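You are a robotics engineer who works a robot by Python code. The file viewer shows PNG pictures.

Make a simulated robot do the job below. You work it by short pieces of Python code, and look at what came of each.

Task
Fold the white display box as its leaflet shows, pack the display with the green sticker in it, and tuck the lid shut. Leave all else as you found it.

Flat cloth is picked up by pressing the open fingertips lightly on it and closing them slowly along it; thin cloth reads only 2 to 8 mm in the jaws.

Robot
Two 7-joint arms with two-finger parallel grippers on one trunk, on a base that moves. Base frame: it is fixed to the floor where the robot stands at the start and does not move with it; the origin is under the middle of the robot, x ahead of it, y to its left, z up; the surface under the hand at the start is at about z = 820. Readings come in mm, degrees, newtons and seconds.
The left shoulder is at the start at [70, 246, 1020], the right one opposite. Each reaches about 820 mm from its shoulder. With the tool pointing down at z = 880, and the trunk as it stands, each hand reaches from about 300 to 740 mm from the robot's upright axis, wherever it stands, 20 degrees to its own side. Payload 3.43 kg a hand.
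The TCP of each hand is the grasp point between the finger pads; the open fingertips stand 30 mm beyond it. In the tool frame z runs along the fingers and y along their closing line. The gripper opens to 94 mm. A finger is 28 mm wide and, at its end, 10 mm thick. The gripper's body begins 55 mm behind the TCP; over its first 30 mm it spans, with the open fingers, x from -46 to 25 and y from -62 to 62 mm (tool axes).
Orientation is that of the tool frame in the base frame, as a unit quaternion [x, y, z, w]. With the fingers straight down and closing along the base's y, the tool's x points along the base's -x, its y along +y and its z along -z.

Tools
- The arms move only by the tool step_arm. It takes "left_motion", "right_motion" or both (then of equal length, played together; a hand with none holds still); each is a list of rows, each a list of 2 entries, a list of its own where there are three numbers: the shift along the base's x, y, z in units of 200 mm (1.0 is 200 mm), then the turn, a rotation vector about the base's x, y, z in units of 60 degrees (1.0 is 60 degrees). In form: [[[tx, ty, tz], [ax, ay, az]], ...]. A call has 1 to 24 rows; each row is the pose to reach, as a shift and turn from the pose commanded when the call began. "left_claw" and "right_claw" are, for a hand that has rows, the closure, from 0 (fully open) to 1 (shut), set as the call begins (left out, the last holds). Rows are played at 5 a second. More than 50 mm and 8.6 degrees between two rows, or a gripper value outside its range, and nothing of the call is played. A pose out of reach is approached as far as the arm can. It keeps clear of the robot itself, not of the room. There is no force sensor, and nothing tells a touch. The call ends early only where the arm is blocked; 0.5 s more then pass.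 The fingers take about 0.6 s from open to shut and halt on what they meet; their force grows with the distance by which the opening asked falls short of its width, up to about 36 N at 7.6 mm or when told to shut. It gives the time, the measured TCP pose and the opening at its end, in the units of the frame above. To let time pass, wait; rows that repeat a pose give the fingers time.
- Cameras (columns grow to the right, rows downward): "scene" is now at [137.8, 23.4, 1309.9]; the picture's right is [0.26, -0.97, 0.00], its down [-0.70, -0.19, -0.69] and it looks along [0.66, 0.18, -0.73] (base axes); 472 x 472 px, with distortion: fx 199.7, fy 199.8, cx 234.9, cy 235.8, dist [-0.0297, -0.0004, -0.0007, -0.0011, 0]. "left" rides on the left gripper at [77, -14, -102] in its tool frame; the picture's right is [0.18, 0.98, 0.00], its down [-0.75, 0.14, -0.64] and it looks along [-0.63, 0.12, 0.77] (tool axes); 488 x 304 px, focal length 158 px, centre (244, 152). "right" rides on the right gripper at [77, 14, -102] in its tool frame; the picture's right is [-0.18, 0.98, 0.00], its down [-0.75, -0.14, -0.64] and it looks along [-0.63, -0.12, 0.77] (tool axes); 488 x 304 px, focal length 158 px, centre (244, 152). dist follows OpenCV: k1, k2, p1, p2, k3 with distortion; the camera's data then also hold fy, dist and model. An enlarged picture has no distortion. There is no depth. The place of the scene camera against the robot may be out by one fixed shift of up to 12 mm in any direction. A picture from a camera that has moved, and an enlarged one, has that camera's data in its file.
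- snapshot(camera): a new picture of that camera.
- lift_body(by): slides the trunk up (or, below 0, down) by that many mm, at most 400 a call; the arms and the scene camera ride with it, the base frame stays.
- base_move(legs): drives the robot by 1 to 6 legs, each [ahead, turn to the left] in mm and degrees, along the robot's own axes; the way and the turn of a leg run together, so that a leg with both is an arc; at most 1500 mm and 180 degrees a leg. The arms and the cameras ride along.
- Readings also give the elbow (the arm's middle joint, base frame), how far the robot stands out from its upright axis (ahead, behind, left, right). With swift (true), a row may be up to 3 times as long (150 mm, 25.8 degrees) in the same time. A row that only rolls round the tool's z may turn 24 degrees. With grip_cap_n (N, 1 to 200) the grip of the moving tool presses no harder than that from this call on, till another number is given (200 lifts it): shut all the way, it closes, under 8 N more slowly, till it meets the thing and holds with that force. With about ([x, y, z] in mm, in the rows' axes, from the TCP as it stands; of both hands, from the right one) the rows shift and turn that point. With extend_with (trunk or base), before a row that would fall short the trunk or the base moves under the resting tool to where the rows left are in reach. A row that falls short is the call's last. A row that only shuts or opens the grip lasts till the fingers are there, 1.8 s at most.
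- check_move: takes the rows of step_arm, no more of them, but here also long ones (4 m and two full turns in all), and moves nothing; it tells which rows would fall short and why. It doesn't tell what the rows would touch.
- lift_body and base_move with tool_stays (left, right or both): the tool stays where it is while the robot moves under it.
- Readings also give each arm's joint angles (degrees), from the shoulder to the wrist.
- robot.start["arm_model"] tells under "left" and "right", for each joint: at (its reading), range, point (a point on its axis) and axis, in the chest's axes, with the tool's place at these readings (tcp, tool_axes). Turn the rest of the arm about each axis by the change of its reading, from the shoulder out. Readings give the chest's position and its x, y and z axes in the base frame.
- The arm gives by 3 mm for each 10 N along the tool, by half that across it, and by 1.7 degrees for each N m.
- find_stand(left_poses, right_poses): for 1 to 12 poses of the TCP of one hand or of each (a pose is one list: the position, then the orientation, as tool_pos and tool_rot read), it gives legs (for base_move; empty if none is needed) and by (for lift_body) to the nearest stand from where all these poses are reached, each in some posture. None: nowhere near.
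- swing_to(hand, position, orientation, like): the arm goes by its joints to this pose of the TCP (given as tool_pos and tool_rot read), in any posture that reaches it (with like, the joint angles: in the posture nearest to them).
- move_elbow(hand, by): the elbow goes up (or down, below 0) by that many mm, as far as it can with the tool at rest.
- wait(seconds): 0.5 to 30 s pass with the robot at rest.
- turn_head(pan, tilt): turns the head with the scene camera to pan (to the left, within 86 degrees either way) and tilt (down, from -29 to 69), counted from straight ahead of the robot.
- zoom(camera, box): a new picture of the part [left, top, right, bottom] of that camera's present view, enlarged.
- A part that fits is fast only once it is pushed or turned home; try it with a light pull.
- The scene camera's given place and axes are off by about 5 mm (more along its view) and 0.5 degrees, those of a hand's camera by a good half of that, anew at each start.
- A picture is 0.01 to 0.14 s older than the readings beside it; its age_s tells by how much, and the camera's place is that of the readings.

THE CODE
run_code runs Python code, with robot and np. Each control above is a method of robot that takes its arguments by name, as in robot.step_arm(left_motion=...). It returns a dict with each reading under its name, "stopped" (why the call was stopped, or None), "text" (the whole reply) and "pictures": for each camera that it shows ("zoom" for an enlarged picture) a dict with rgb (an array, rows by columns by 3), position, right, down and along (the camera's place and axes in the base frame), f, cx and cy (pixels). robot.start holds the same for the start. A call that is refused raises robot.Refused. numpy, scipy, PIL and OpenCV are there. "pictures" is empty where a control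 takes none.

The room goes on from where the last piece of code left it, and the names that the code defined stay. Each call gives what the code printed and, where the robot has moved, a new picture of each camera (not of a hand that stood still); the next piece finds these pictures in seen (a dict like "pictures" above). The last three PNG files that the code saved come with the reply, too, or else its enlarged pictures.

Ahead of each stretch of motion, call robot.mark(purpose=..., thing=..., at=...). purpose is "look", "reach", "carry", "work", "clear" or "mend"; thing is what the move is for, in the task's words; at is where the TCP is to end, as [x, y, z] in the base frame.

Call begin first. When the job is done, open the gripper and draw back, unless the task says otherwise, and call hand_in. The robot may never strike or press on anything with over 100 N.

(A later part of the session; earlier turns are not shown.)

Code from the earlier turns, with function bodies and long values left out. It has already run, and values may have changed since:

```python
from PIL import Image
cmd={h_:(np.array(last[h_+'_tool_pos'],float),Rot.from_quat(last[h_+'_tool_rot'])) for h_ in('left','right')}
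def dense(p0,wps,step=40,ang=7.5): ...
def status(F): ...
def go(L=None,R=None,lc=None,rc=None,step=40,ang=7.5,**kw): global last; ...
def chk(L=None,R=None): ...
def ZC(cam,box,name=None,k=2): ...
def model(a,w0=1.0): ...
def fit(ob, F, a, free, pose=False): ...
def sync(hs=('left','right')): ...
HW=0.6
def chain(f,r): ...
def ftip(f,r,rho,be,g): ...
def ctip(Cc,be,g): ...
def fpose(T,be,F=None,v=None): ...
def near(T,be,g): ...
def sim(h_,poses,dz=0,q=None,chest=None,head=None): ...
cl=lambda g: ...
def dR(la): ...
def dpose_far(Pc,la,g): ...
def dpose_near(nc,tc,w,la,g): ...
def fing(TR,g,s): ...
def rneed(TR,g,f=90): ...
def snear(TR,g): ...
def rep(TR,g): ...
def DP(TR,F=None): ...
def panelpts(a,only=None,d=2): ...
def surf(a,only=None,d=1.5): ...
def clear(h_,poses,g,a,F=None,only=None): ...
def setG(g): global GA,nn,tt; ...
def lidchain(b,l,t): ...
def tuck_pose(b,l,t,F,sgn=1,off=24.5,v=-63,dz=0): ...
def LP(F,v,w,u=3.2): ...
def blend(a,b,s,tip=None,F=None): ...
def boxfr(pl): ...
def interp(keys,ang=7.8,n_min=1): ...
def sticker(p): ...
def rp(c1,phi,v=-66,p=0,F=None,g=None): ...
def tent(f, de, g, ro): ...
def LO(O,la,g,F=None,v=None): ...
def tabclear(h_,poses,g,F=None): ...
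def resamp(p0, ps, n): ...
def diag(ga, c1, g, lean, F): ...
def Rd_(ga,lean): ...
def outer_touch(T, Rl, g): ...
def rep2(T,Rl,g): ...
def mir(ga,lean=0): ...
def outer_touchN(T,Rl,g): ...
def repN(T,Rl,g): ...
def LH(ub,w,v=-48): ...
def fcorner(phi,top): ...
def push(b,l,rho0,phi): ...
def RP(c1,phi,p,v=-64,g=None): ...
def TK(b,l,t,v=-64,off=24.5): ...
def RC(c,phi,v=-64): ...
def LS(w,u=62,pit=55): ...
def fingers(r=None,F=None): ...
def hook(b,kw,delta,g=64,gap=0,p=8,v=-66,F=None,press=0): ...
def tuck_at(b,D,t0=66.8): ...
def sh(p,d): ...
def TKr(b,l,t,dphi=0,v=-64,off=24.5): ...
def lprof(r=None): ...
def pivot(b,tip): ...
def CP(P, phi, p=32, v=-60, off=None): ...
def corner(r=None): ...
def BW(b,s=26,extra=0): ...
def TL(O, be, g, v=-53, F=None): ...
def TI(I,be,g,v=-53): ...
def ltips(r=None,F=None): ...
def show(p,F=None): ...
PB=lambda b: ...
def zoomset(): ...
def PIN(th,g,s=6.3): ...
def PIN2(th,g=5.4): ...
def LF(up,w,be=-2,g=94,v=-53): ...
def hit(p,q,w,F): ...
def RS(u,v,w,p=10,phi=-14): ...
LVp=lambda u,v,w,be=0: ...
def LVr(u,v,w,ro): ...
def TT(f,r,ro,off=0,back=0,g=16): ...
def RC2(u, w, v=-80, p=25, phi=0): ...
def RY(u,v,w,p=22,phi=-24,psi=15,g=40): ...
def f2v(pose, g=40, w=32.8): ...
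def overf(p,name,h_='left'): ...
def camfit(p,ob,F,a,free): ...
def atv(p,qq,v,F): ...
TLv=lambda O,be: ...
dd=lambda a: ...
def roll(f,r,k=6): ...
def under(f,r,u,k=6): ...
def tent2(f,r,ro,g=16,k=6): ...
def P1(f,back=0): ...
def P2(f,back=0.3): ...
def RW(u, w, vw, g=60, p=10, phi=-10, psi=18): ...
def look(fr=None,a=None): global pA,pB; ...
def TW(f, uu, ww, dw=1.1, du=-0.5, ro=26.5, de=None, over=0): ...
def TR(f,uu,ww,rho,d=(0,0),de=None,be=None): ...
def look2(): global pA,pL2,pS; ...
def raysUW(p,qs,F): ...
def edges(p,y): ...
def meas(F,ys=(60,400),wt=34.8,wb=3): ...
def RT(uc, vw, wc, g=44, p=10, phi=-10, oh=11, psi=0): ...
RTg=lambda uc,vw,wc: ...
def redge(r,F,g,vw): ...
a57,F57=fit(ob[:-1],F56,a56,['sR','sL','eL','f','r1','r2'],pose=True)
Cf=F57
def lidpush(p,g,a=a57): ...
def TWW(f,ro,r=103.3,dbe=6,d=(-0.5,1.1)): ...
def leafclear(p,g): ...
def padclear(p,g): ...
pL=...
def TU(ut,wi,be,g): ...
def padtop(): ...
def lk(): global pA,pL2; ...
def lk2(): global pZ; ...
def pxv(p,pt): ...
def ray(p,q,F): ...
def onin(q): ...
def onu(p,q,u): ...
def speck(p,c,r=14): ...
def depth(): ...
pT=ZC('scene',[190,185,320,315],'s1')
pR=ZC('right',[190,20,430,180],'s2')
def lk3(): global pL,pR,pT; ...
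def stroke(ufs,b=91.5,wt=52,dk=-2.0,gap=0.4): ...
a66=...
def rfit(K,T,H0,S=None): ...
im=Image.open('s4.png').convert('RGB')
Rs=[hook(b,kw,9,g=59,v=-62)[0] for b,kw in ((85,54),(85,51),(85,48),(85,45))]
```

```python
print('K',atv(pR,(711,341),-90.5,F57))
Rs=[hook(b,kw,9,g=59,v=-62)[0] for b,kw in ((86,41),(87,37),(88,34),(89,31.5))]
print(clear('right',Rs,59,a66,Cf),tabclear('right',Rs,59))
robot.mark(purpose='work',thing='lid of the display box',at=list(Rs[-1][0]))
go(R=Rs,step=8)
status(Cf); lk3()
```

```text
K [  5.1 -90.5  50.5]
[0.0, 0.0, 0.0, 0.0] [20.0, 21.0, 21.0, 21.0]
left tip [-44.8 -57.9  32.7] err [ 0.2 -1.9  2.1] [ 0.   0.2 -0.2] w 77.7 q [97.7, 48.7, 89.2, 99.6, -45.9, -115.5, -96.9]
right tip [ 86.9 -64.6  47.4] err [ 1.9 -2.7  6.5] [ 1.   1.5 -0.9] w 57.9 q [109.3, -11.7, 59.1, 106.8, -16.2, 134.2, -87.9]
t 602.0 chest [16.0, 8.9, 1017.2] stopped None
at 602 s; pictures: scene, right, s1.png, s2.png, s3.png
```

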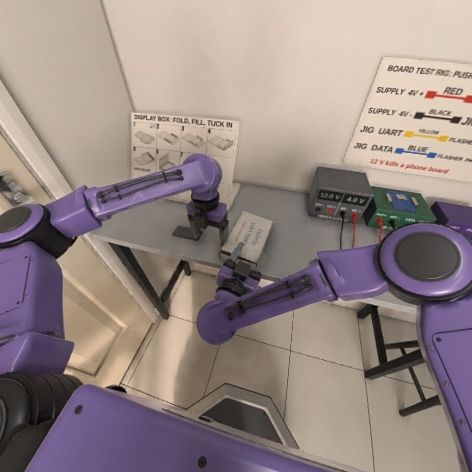

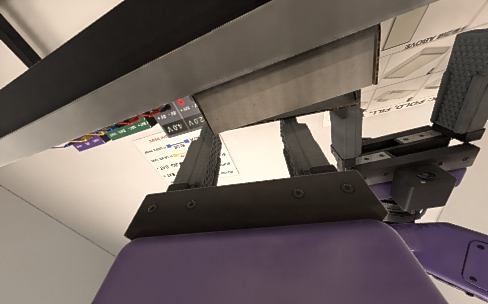

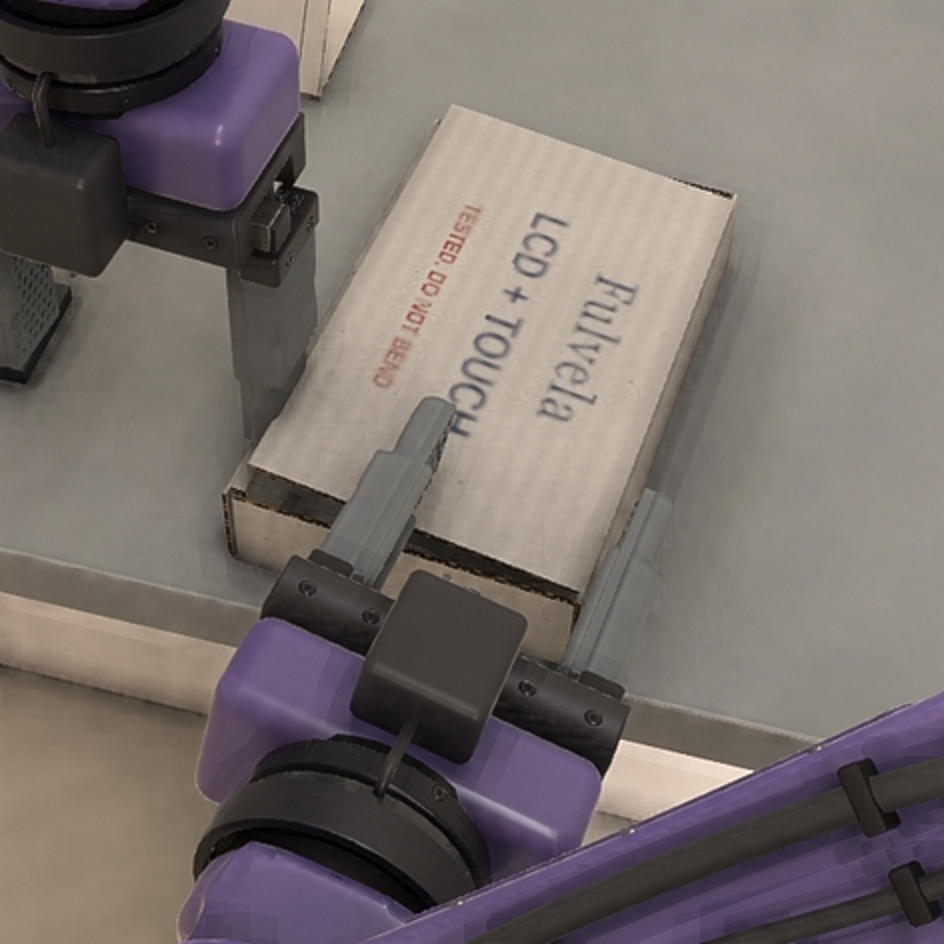

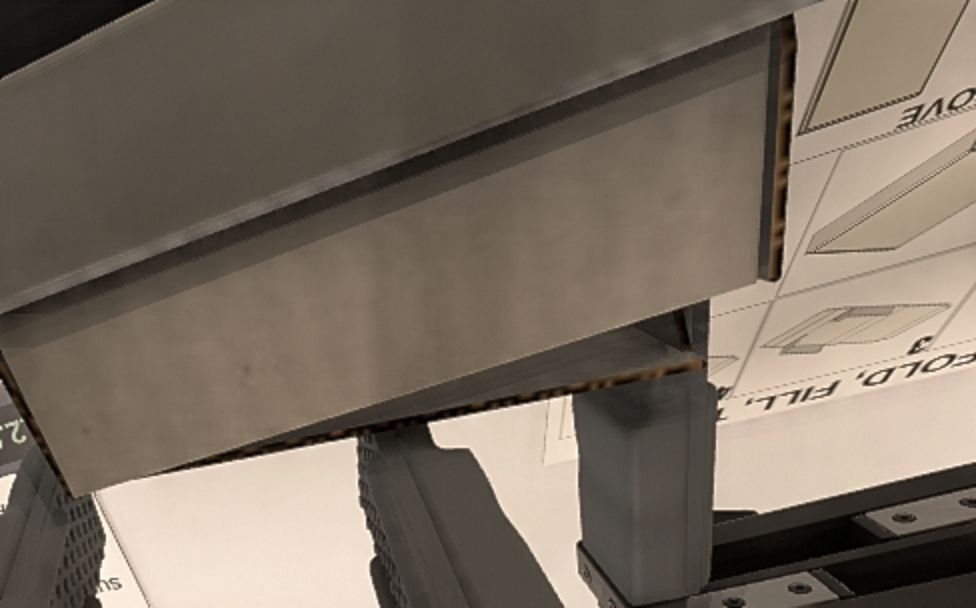

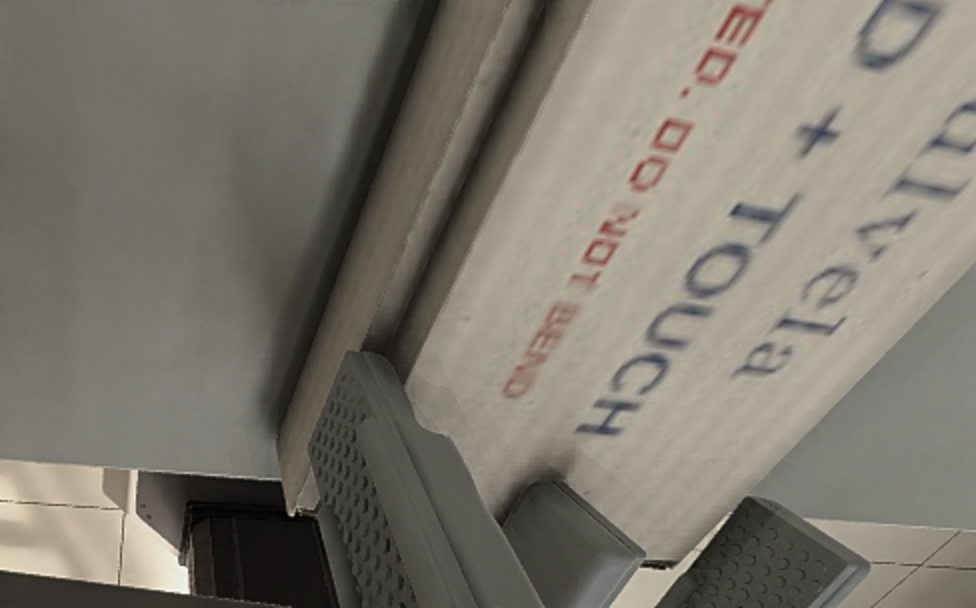

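```python
print('K',atv(pR,(706,366),-90.5,F57))
Rs=[hook(b,kw,9,g=59,v=-62)[0] for b,kw in ((86,34),(83,34),(82,33))]
print([Cf.l(p[0]).round(1) for p in [cmd['right']]+Rs])
robot.mark(purpose='work',thing='lid of the display box',at=list(Rs[-1][0]))
go(R=Rs,step=8)
status(Cf); lk3()
```

```text
K [  4.8 -90.5  46.1]
[array([ 84.6, -91.7,  44.6]), array([ 86.4, -91.7,  45.1]), array([ 87.7, -91.7,  45. ]), array([ 87.9, -91.7,  44.7])]
left tip [-45.1 -58.   32.7] err [-0.1 -2.   2.1] [ 0.   0.1 -0. ] w 77.8 q [97.7, 48.7, 89.2, 99.6, -45.8, -115.5, -97.0]
right tip [ 88.6 -64.1  46.7] err [ 0.7 -2.2  5.8] [ 0.8  1.5 -0.2] w 58.8 q [109.1, -11.0, 59.2, 107.6, -16.7, 133.9, -86.9]
t 602.9 chest [17.2, 9.9, 1017.2] stopped None
at 603 s; pictures: scene, s1.png, s2.png, s3.png
```

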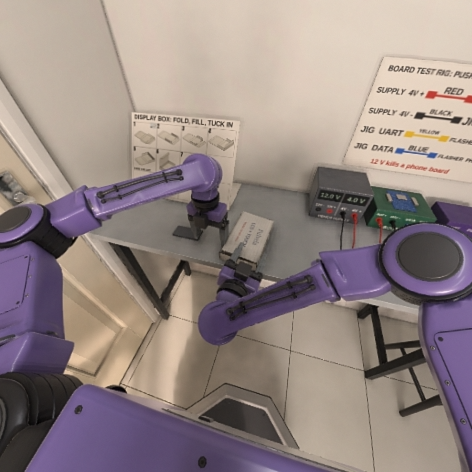

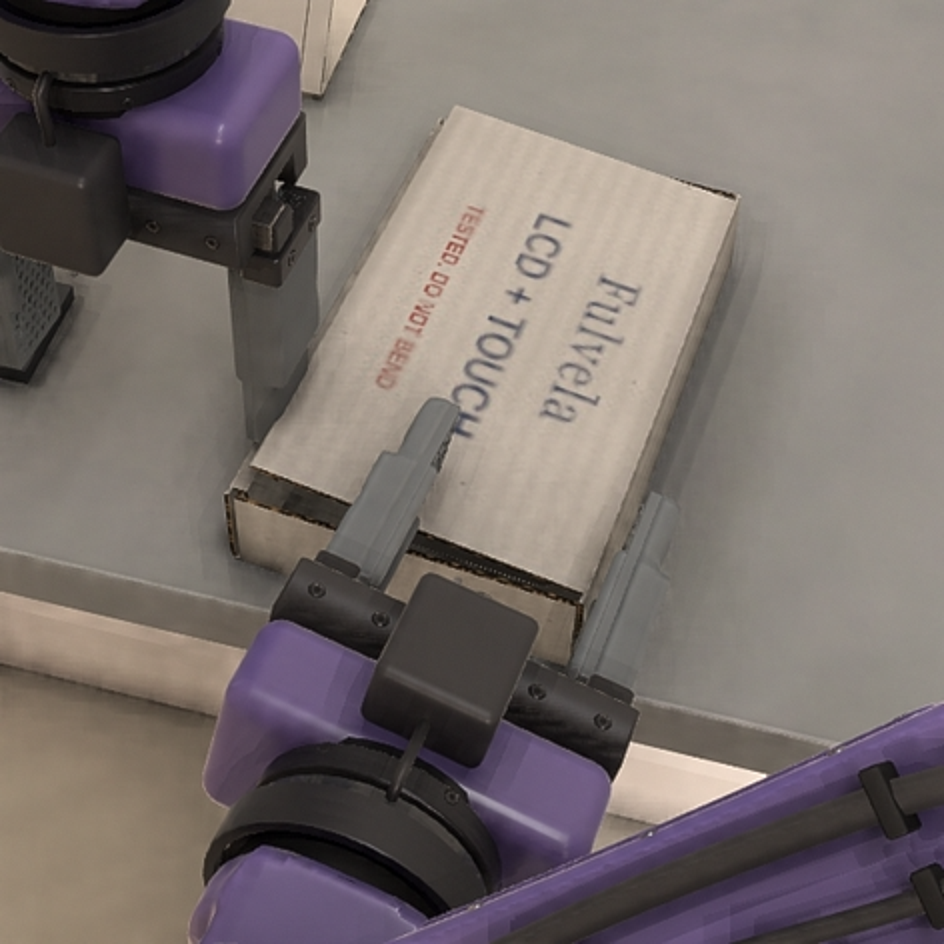

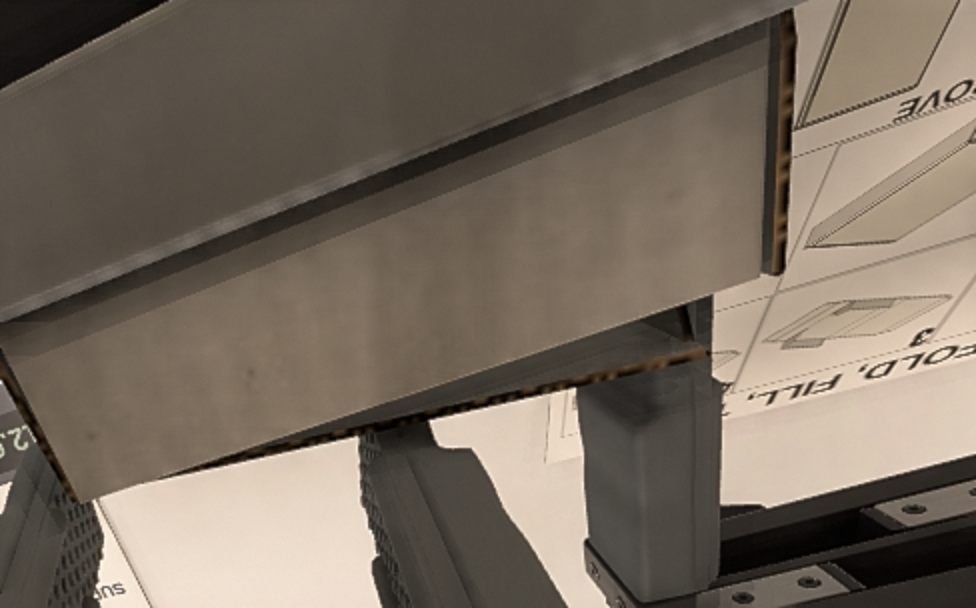

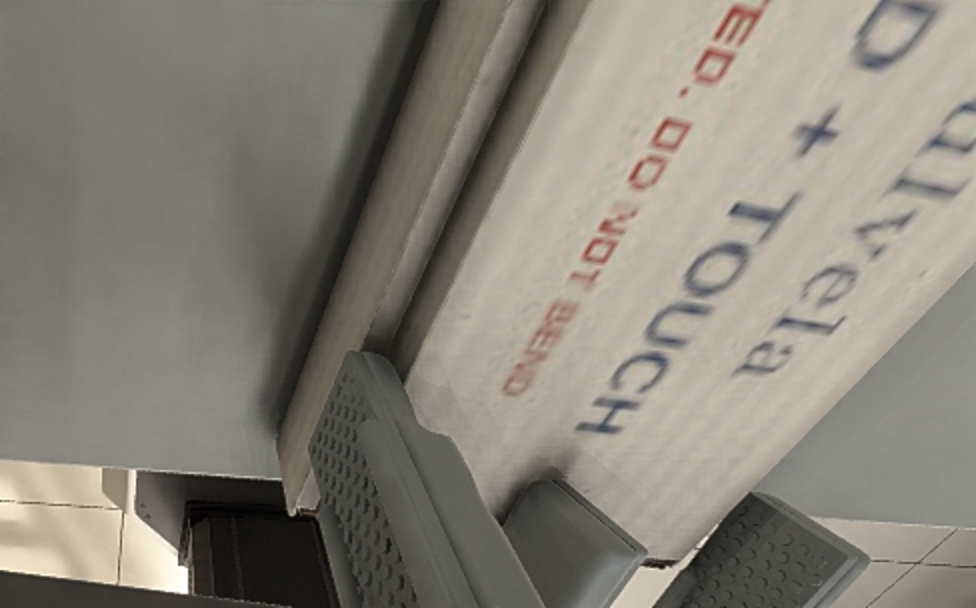

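```python
print('K',atv(pR,(711,353),-90.5,F57))
Rs=[sh(cmd['right'],[1.5,0,0.3]),sh(cmd['right'],[3.0,0,0.3])]
robot.mark(purpose='work',thing='lid of the display box',at=list(Rs[-1][0]))
go(R=Rs,step=8)
status(Cf); lk3()
```

```text
K [  3.6 -90.5  45.7]
left tip [-44.8 -58.5  32.8] err [-0.1 -2.5  2.2] [-0.  -0.2 -0. ] w 78.6 q [97.7, 48.7, 89.3, 99.6, -45.5, -115.4, -96.9]
right tip [ 90.  -65.3  41.7] err [-0.7 -3.3  0.9] [0.  0.6 0.2] w 59.0 q [108.9, -10.4, 59.0, 108.5, -16.4, 133.2, -87.1]
t 604.0 chest [16.9, 10.2, 1017.6] stopped None
at 604 s; pictures: scene, right, s1.png, s2.png, s3.png
```

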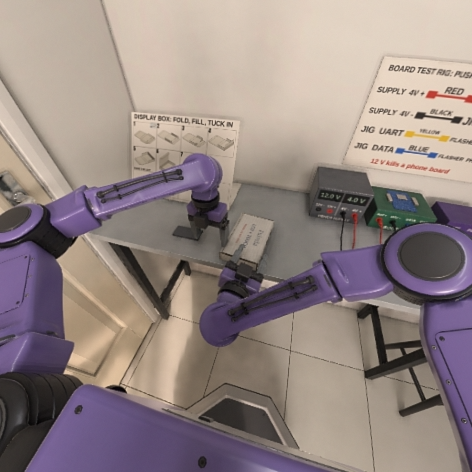

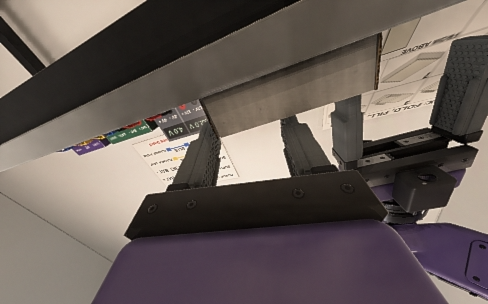

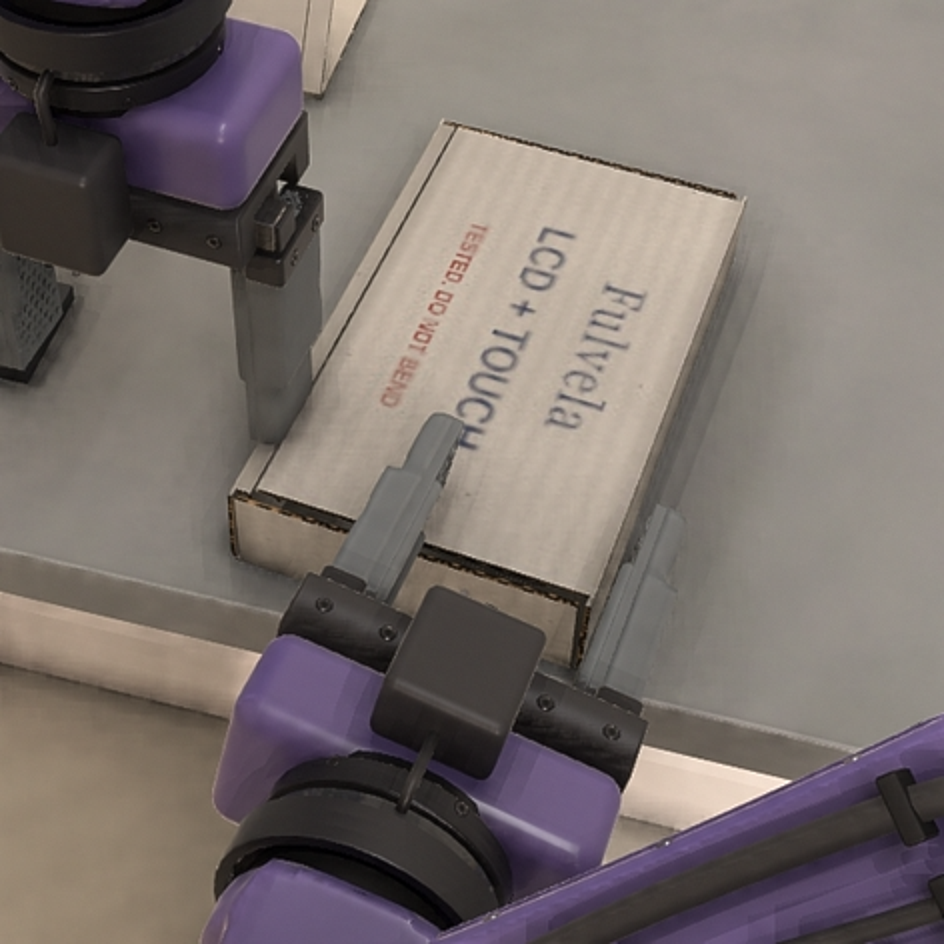

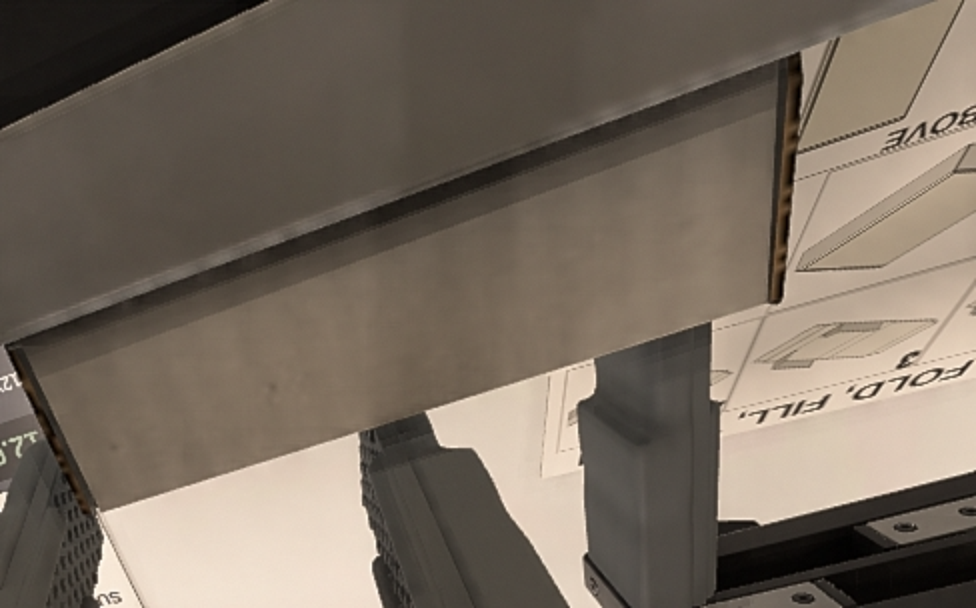

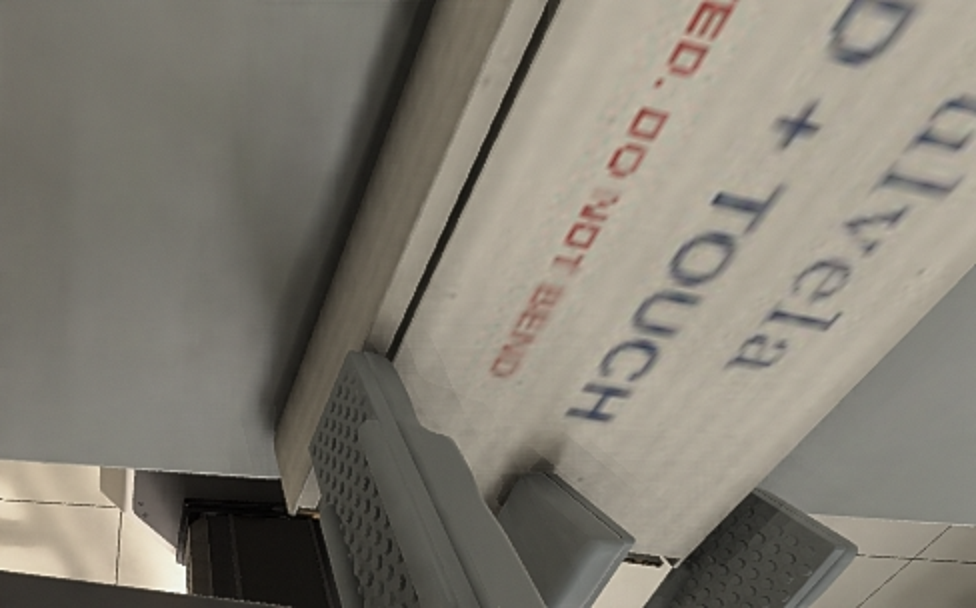

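```python
pN=ZC('scene',[212,244,236,268],'n0')
a67,F67=fit([(pT,'lid',1,(253,493)),(pT,'lid',2,(455,127)),(pT,'lid',0,(584,594)),(pT,'back',2,(745,198)),(pT,'back',1,(587,601)),(pT,'back',0,(576,666)),(pT,'front',1,(230,493)),(pT,'front',0,(236,555)),(pT,'front',2,(444,121))],F57,{**a66,'b':88,'l':92,'t':90},['b','l'],pose=True)
print(model(a67,HW)['lid'][[0,1]].round(1))
c0=cmd['right']
Rs=[sh(c0,[0.5,0,1.5]),sh(c0,[1,0,3]),sh(c0,[2,0,5]),sh(c0,[4,0,8])]
robot.mark(purpose='clear',thing='lid of the display box',at=list(Rs[-1][0]))
go(R=Rs,step=1.5)
status(Cf); lk3()
```

```text
{'b': 89.7, 'l': 90.8, 'du': 0.1, 'dv': 0.2, 'dth': -0.4} res mm [-0.2, -0.7, 0.5, 0.6, 1.1, 0.2, -0.4, -1.8, -0.8, 0.9, -0.4, 0.6, -0.2, 0.0, -0.1, 1.2, 0.5, -1.6]
[[111.7 -90.5  33.6]
 [  5.7 -90.5  32.8]]
left tip [-44.7 -58.4  32.8] err [ 0.  -2.4  2.2] [-0.1 -0.2 -0.2] w 78.5 q [97.7, 48.7, 89.3, 99.6, -45.5, -115.4, -97.0]
right tip [ 94.9 -64.8  49.7] err [ 0.1 -2.8  1. ] [-0.3  0.4  0.1] w 59.0 q [110.2, -9.1, 59.7, 110.1, -15.7, 133.1, -87.5]
t 606.4 chest [17.0, 10.3, 1017.8] stopped None
at 606 s; pictures: scene, right, s1.png, s2.png, s3.png
```

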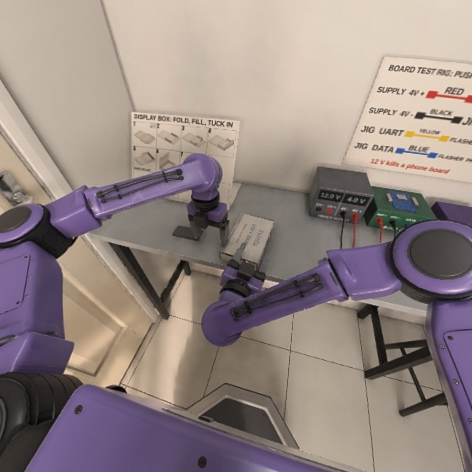

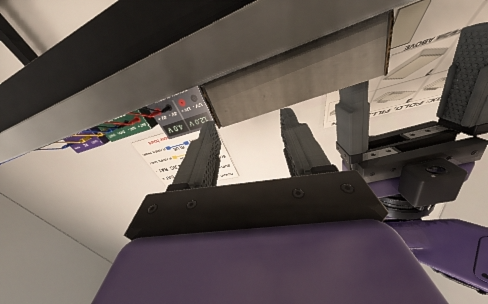

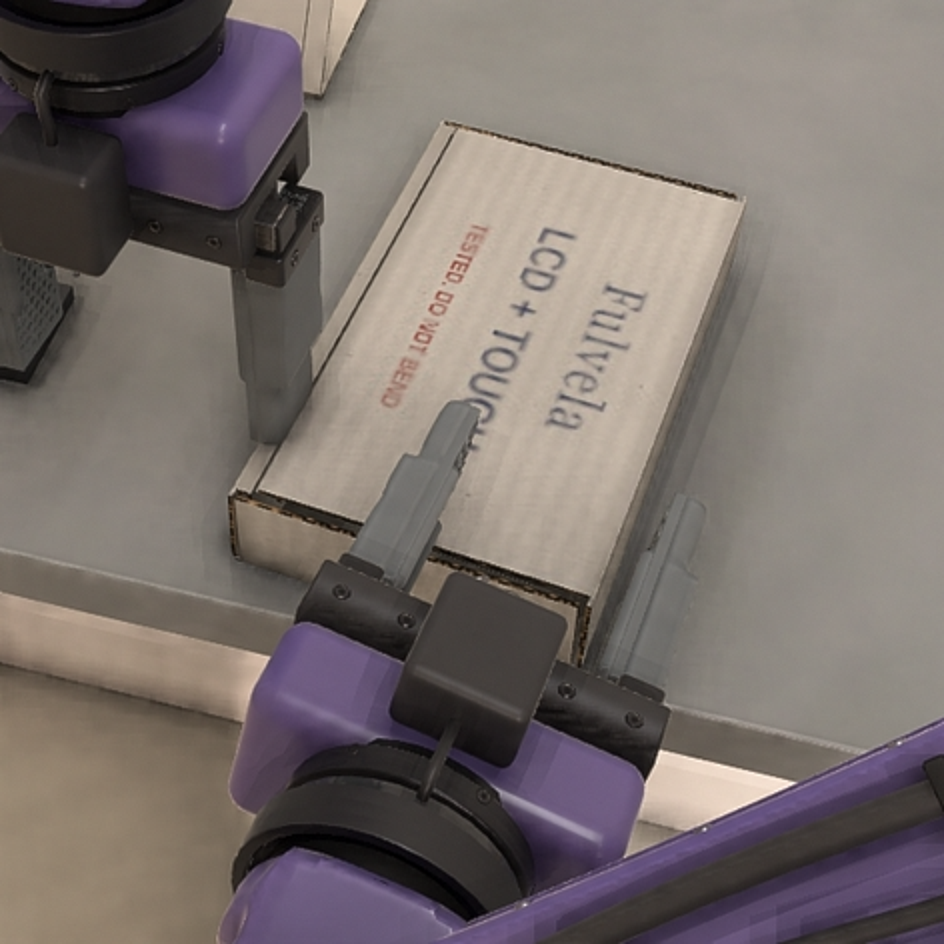

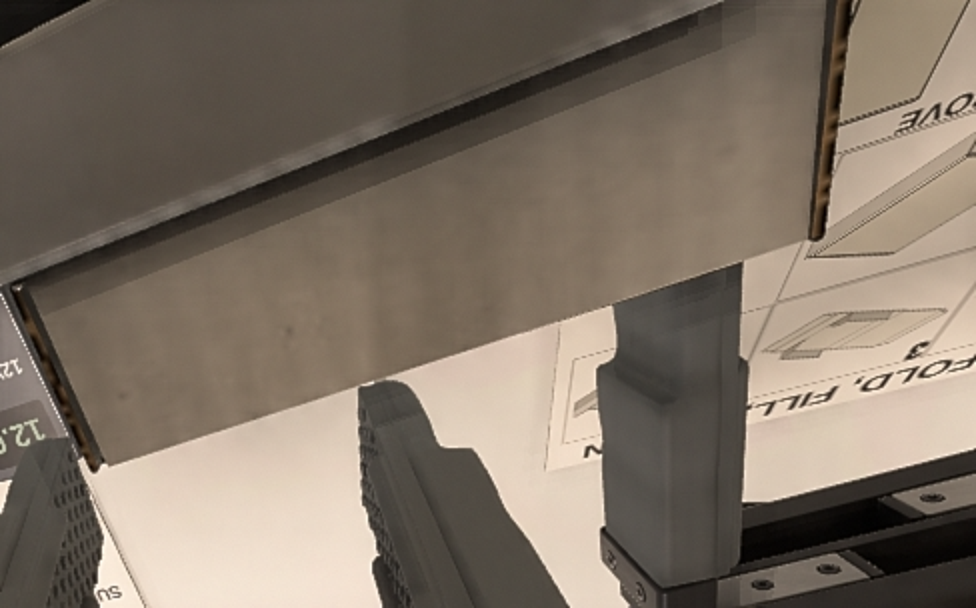

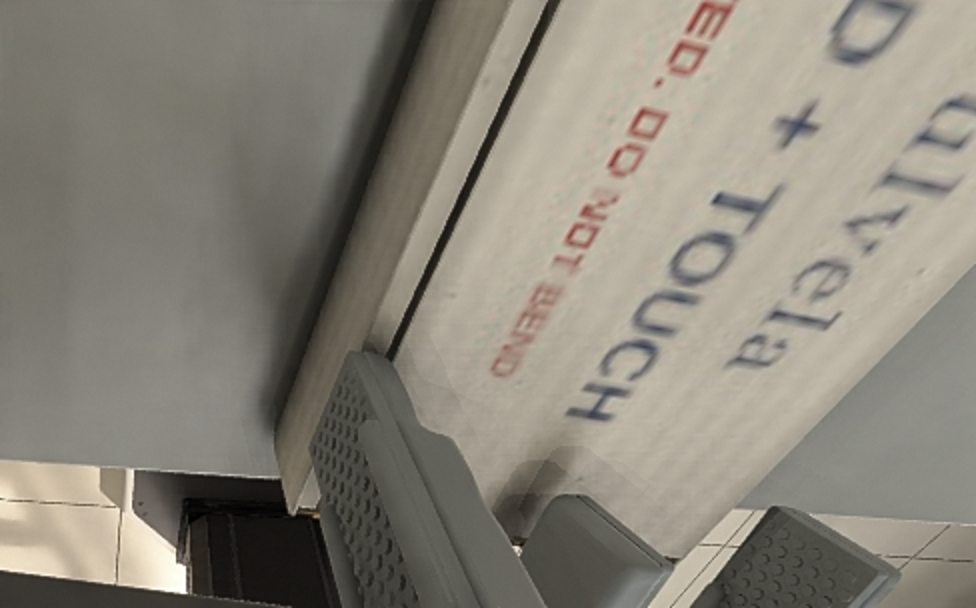

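```python
c0=cmd['left']
Ls=[(*sh(c0,[0,0,5]),2.5),sh(c0,[-6,0,20])]
robot.mark(purpose='clear',thing='display box',at=list(Ls[-1][0]))
go(L=Ls,step=10)
pa=ZC('scene',[205,200,290,285],'w0')
last=robot.wait(seconds=12)
status(Cf)
pb=ZC('scene',[205,200,290,285],'w1'); pL=ZC('left',[240,40,400,180],'s3')
```

```text
left tip [-51.2 -57.7  49.7] err [-0.2 -1.5 -0.9] [-0.2  0.2 -0.2] w 78.7 q [100.3, 48.9, 88.8, 99.0, -42.8, -117.7, -96.5]
right tip [ 94.6 -64.3  49.4] err [-0.1 -2.3  0.6] [-0.1  0.3  0.4] w 59.0 q [110.2, -9.1, 59.7, 110.1, -15.7, 133.1, -87.5]
t 619.9 chest [16.4, 10.5, 1017.3] stopped None
at 620 s; pictures: scene, left, w0.png, w1.png, s3.png
```

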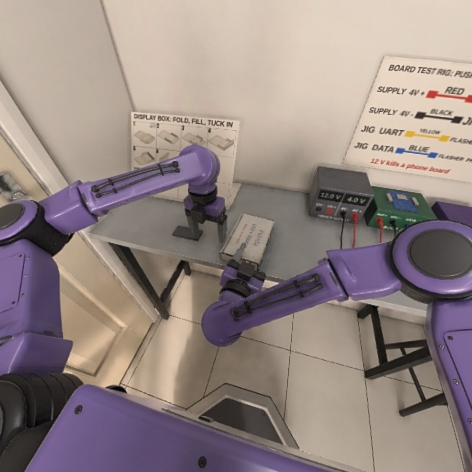

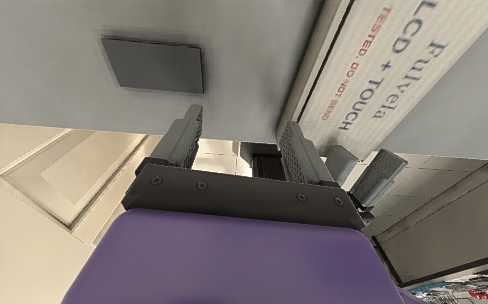

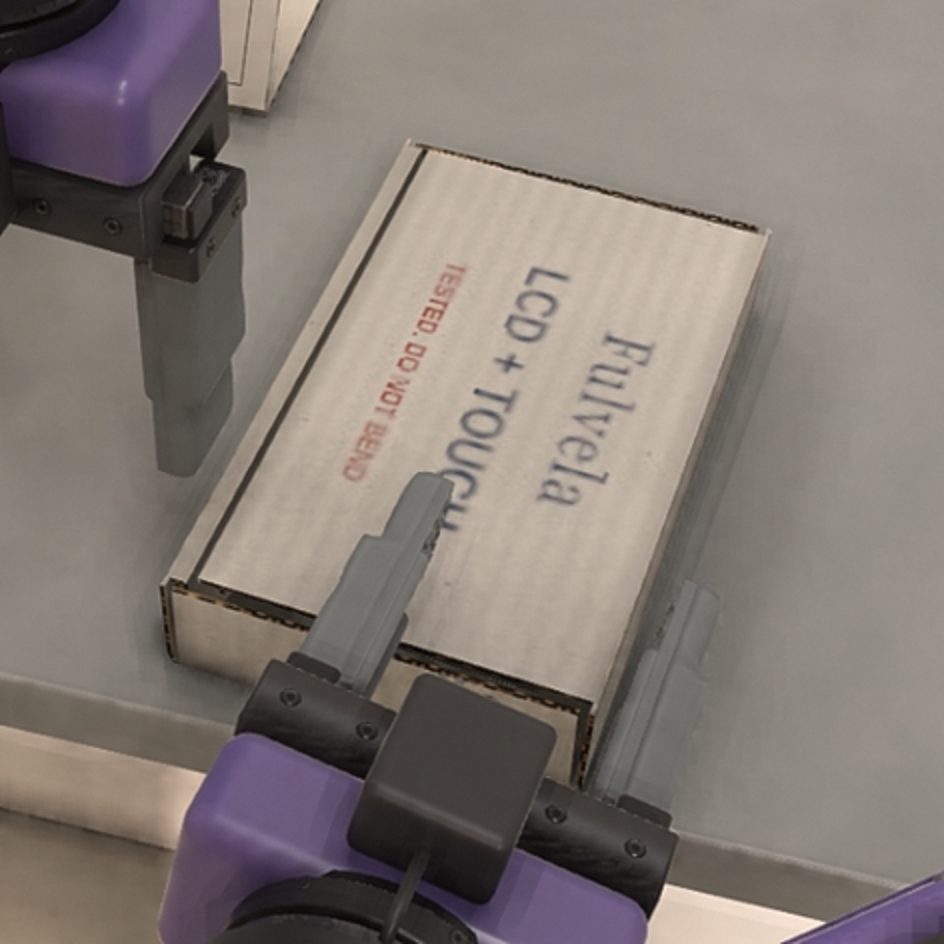

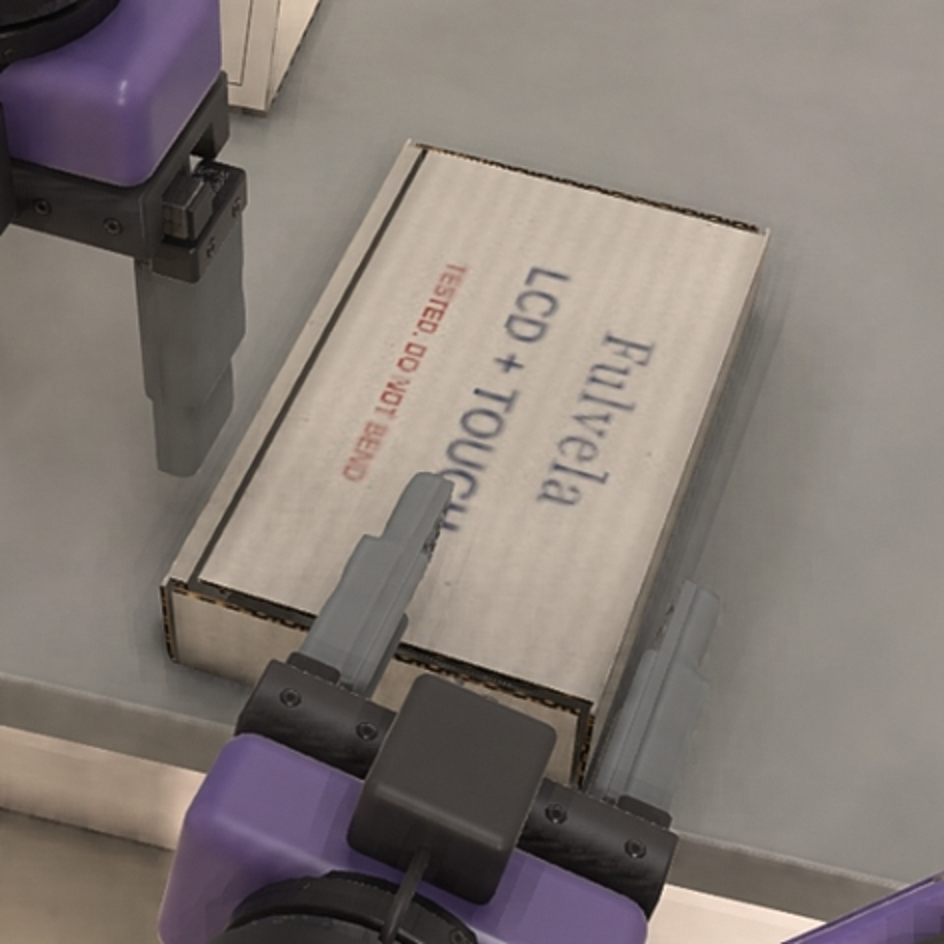

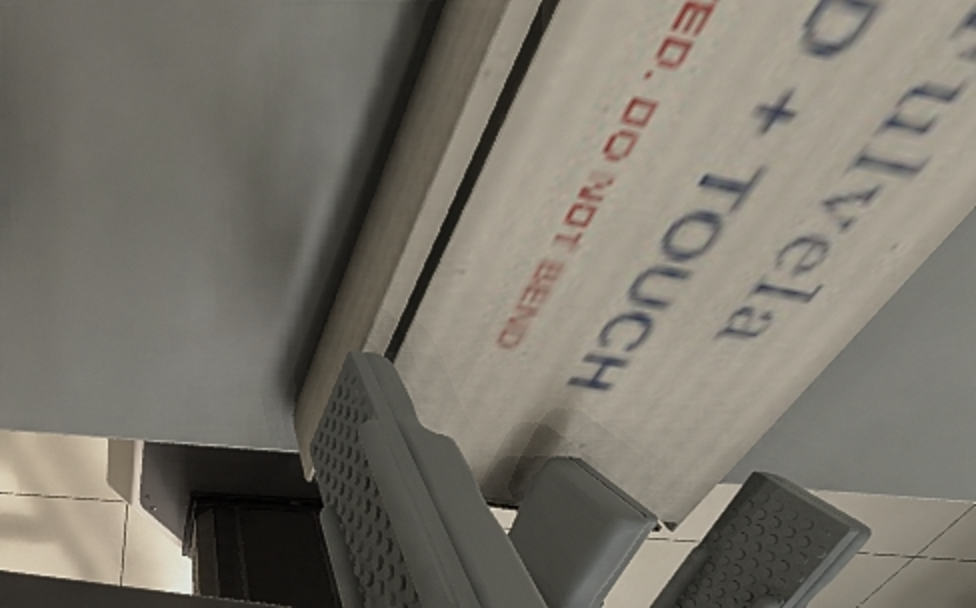

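```python
cL=cmd['left']; cR=cmd['right']
Ls=[sh(cL,[-15,-8,35]),sh(cL,[-70,-70,110])]; Rs=[sh(cR,[6,-25,25]),sh(cR,[60,-70,90])]
print([leafclear(p,94) for p in dense(cL,Ls,30)], clear('right',dense(cR,Rs,12),94,a67,Cf))
chk(L=Ls,R=Rs)
robot.mark(purpose='clear',thing='display box',at=list(Rs[-1][0]))
go(L=Ls,R=Rs,lc=0.0,rc=0.0,step=30)
status(Cf)
pF=ZC('scene',[205,200,295,290],'f1'); pG=ZC('scene',[120,100,260,250],'f2'); pH=ZC('scene',[200,100,472,340],'f3')
```

```text
[82.0, 85.0, 99.0, 113.0, 127.0, 141.0] [18.0, 26.0, 34.0, 42.0, 51.0, 60.0, 69.0, 78.0, 88.0, 97.0, 106.0]
every row is in reach
left tip [-121.  -128.   157.3] err [ 0.1 -1.9 -3.3] [-0.2  0.2 -0.2] w 93.6 q [118.2, 63.1, 86.4, 106.1, -19.7, -136.8, -89.3]
right tip [ 155.4 -135.5  139.1] err [ 0.6 -3.5  0.4] [-0.3  0.4  0.2] w 94.2 q [127.5, -0.7, 70.4, 132.2, -8.4, 145.3, -92.8]
t 622.2 chest [19.2, 9.8, 1020.8] stopped None
at 622 s; pictures: scene, right, left, f1.png, f2.png, f3.png
```

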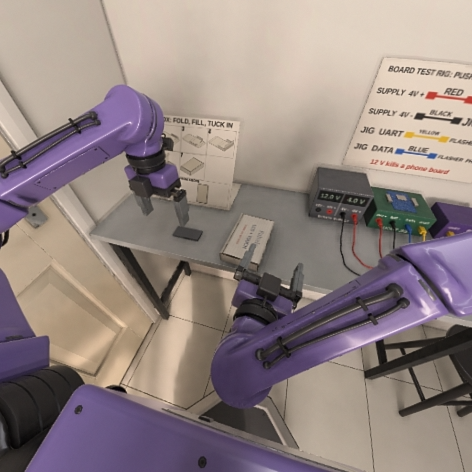

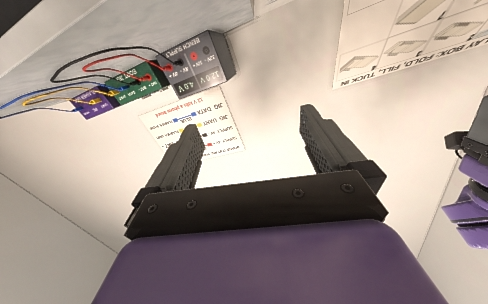

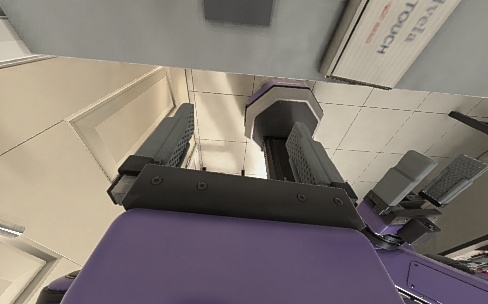

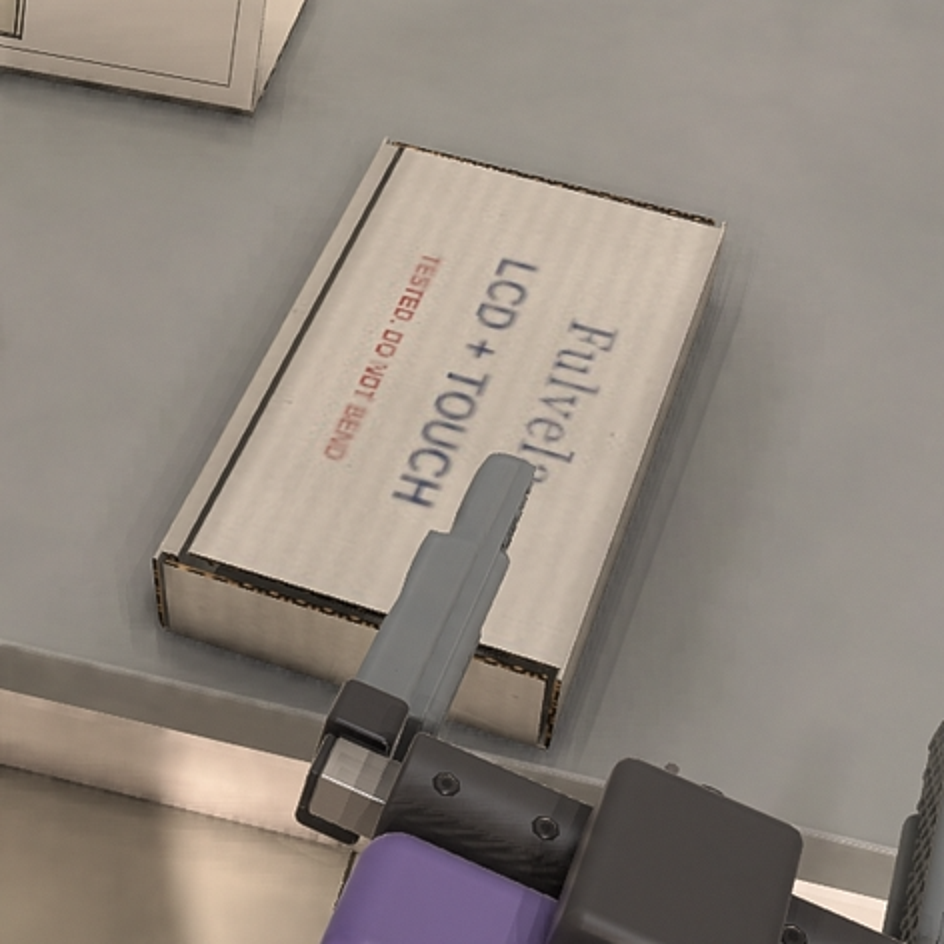

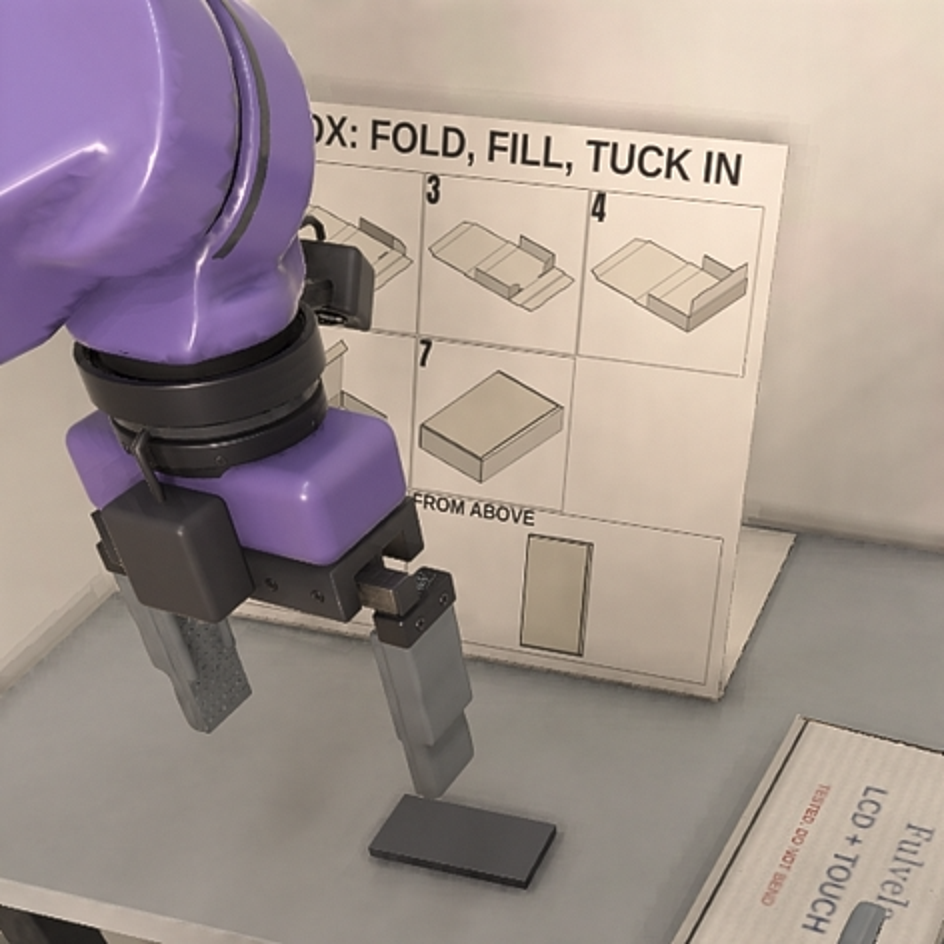

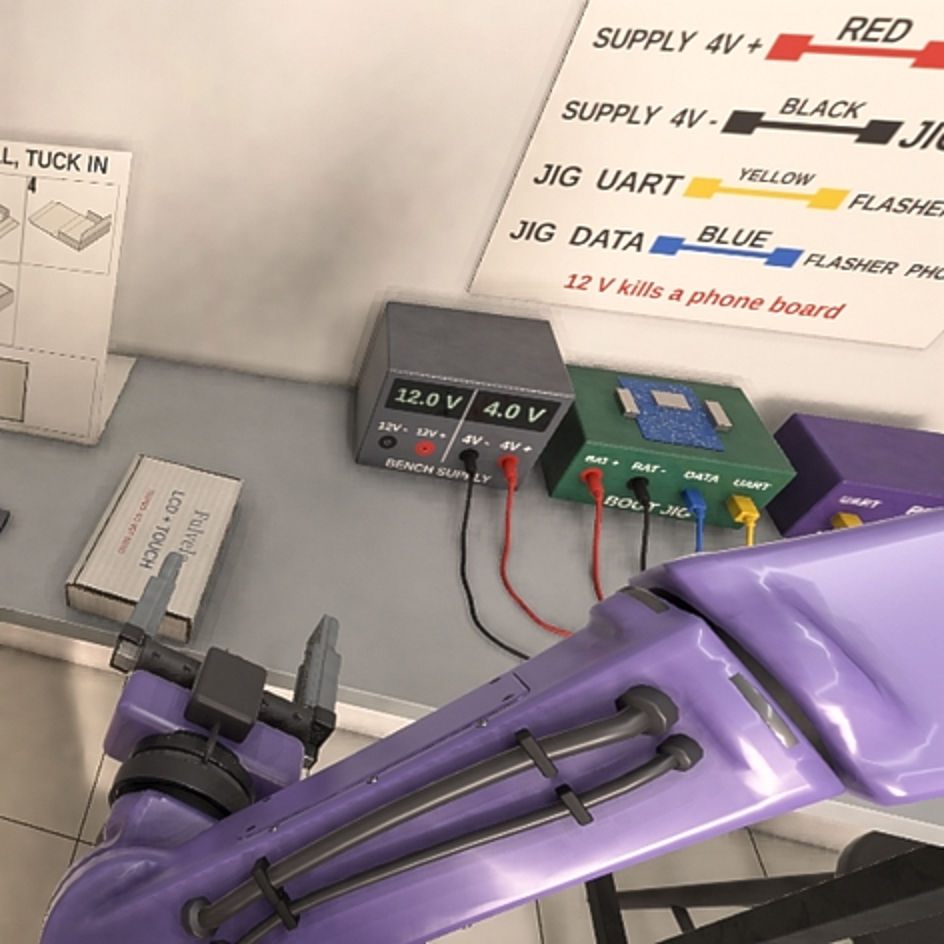

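```python
aF,FF=fit([(pF,'lid',1,(181,553)),(pF,'lid',2,(405,149)),(pF,'lid',0,(556,670)),(pF,'back',2,(725,224)),(pF,'back',1,(557,681)),(pF,'back',0,(546,746)),(pF,'front',1,(156,558)),(pF,'front',0,(163,626)),(pF,'front',2,(388,140)),(pF,'sideR',1,(165,560))],F57,a67,['b','l','f','sR'],pose=True)
print(model(aF,HW)['lid'][[0,1]].round(1))
print('hand clearances',clear('left',[cmd['left']],94,aF,FF),clear('right',[cmd['right']],94,aF,FF))
```

```text
{'b': 89.2, 'l': 90.7, 'f': 88.5, 'sR': 89.8, 'du': 1.9, 'dv': -0.1, 'dth': 0.0} res mm [0.8, 0.2, 0.0, -0.2, 0.5, -0.1, -0.1, -1.1, -0.8, -0.3, -1.0, 1.1, -0.3, -0.1, 0.4, 1.4, 0.5, -1.2, -0.2, -0.1]
[[112.  -90.5  33.6]
 [  6.  -90.5  33.7]]
hand clearances [144.0] [106.0]
at 622 s; pictures: none, as the robot has not moved
```

Request:
hand_in()

```text
Handed in.
```

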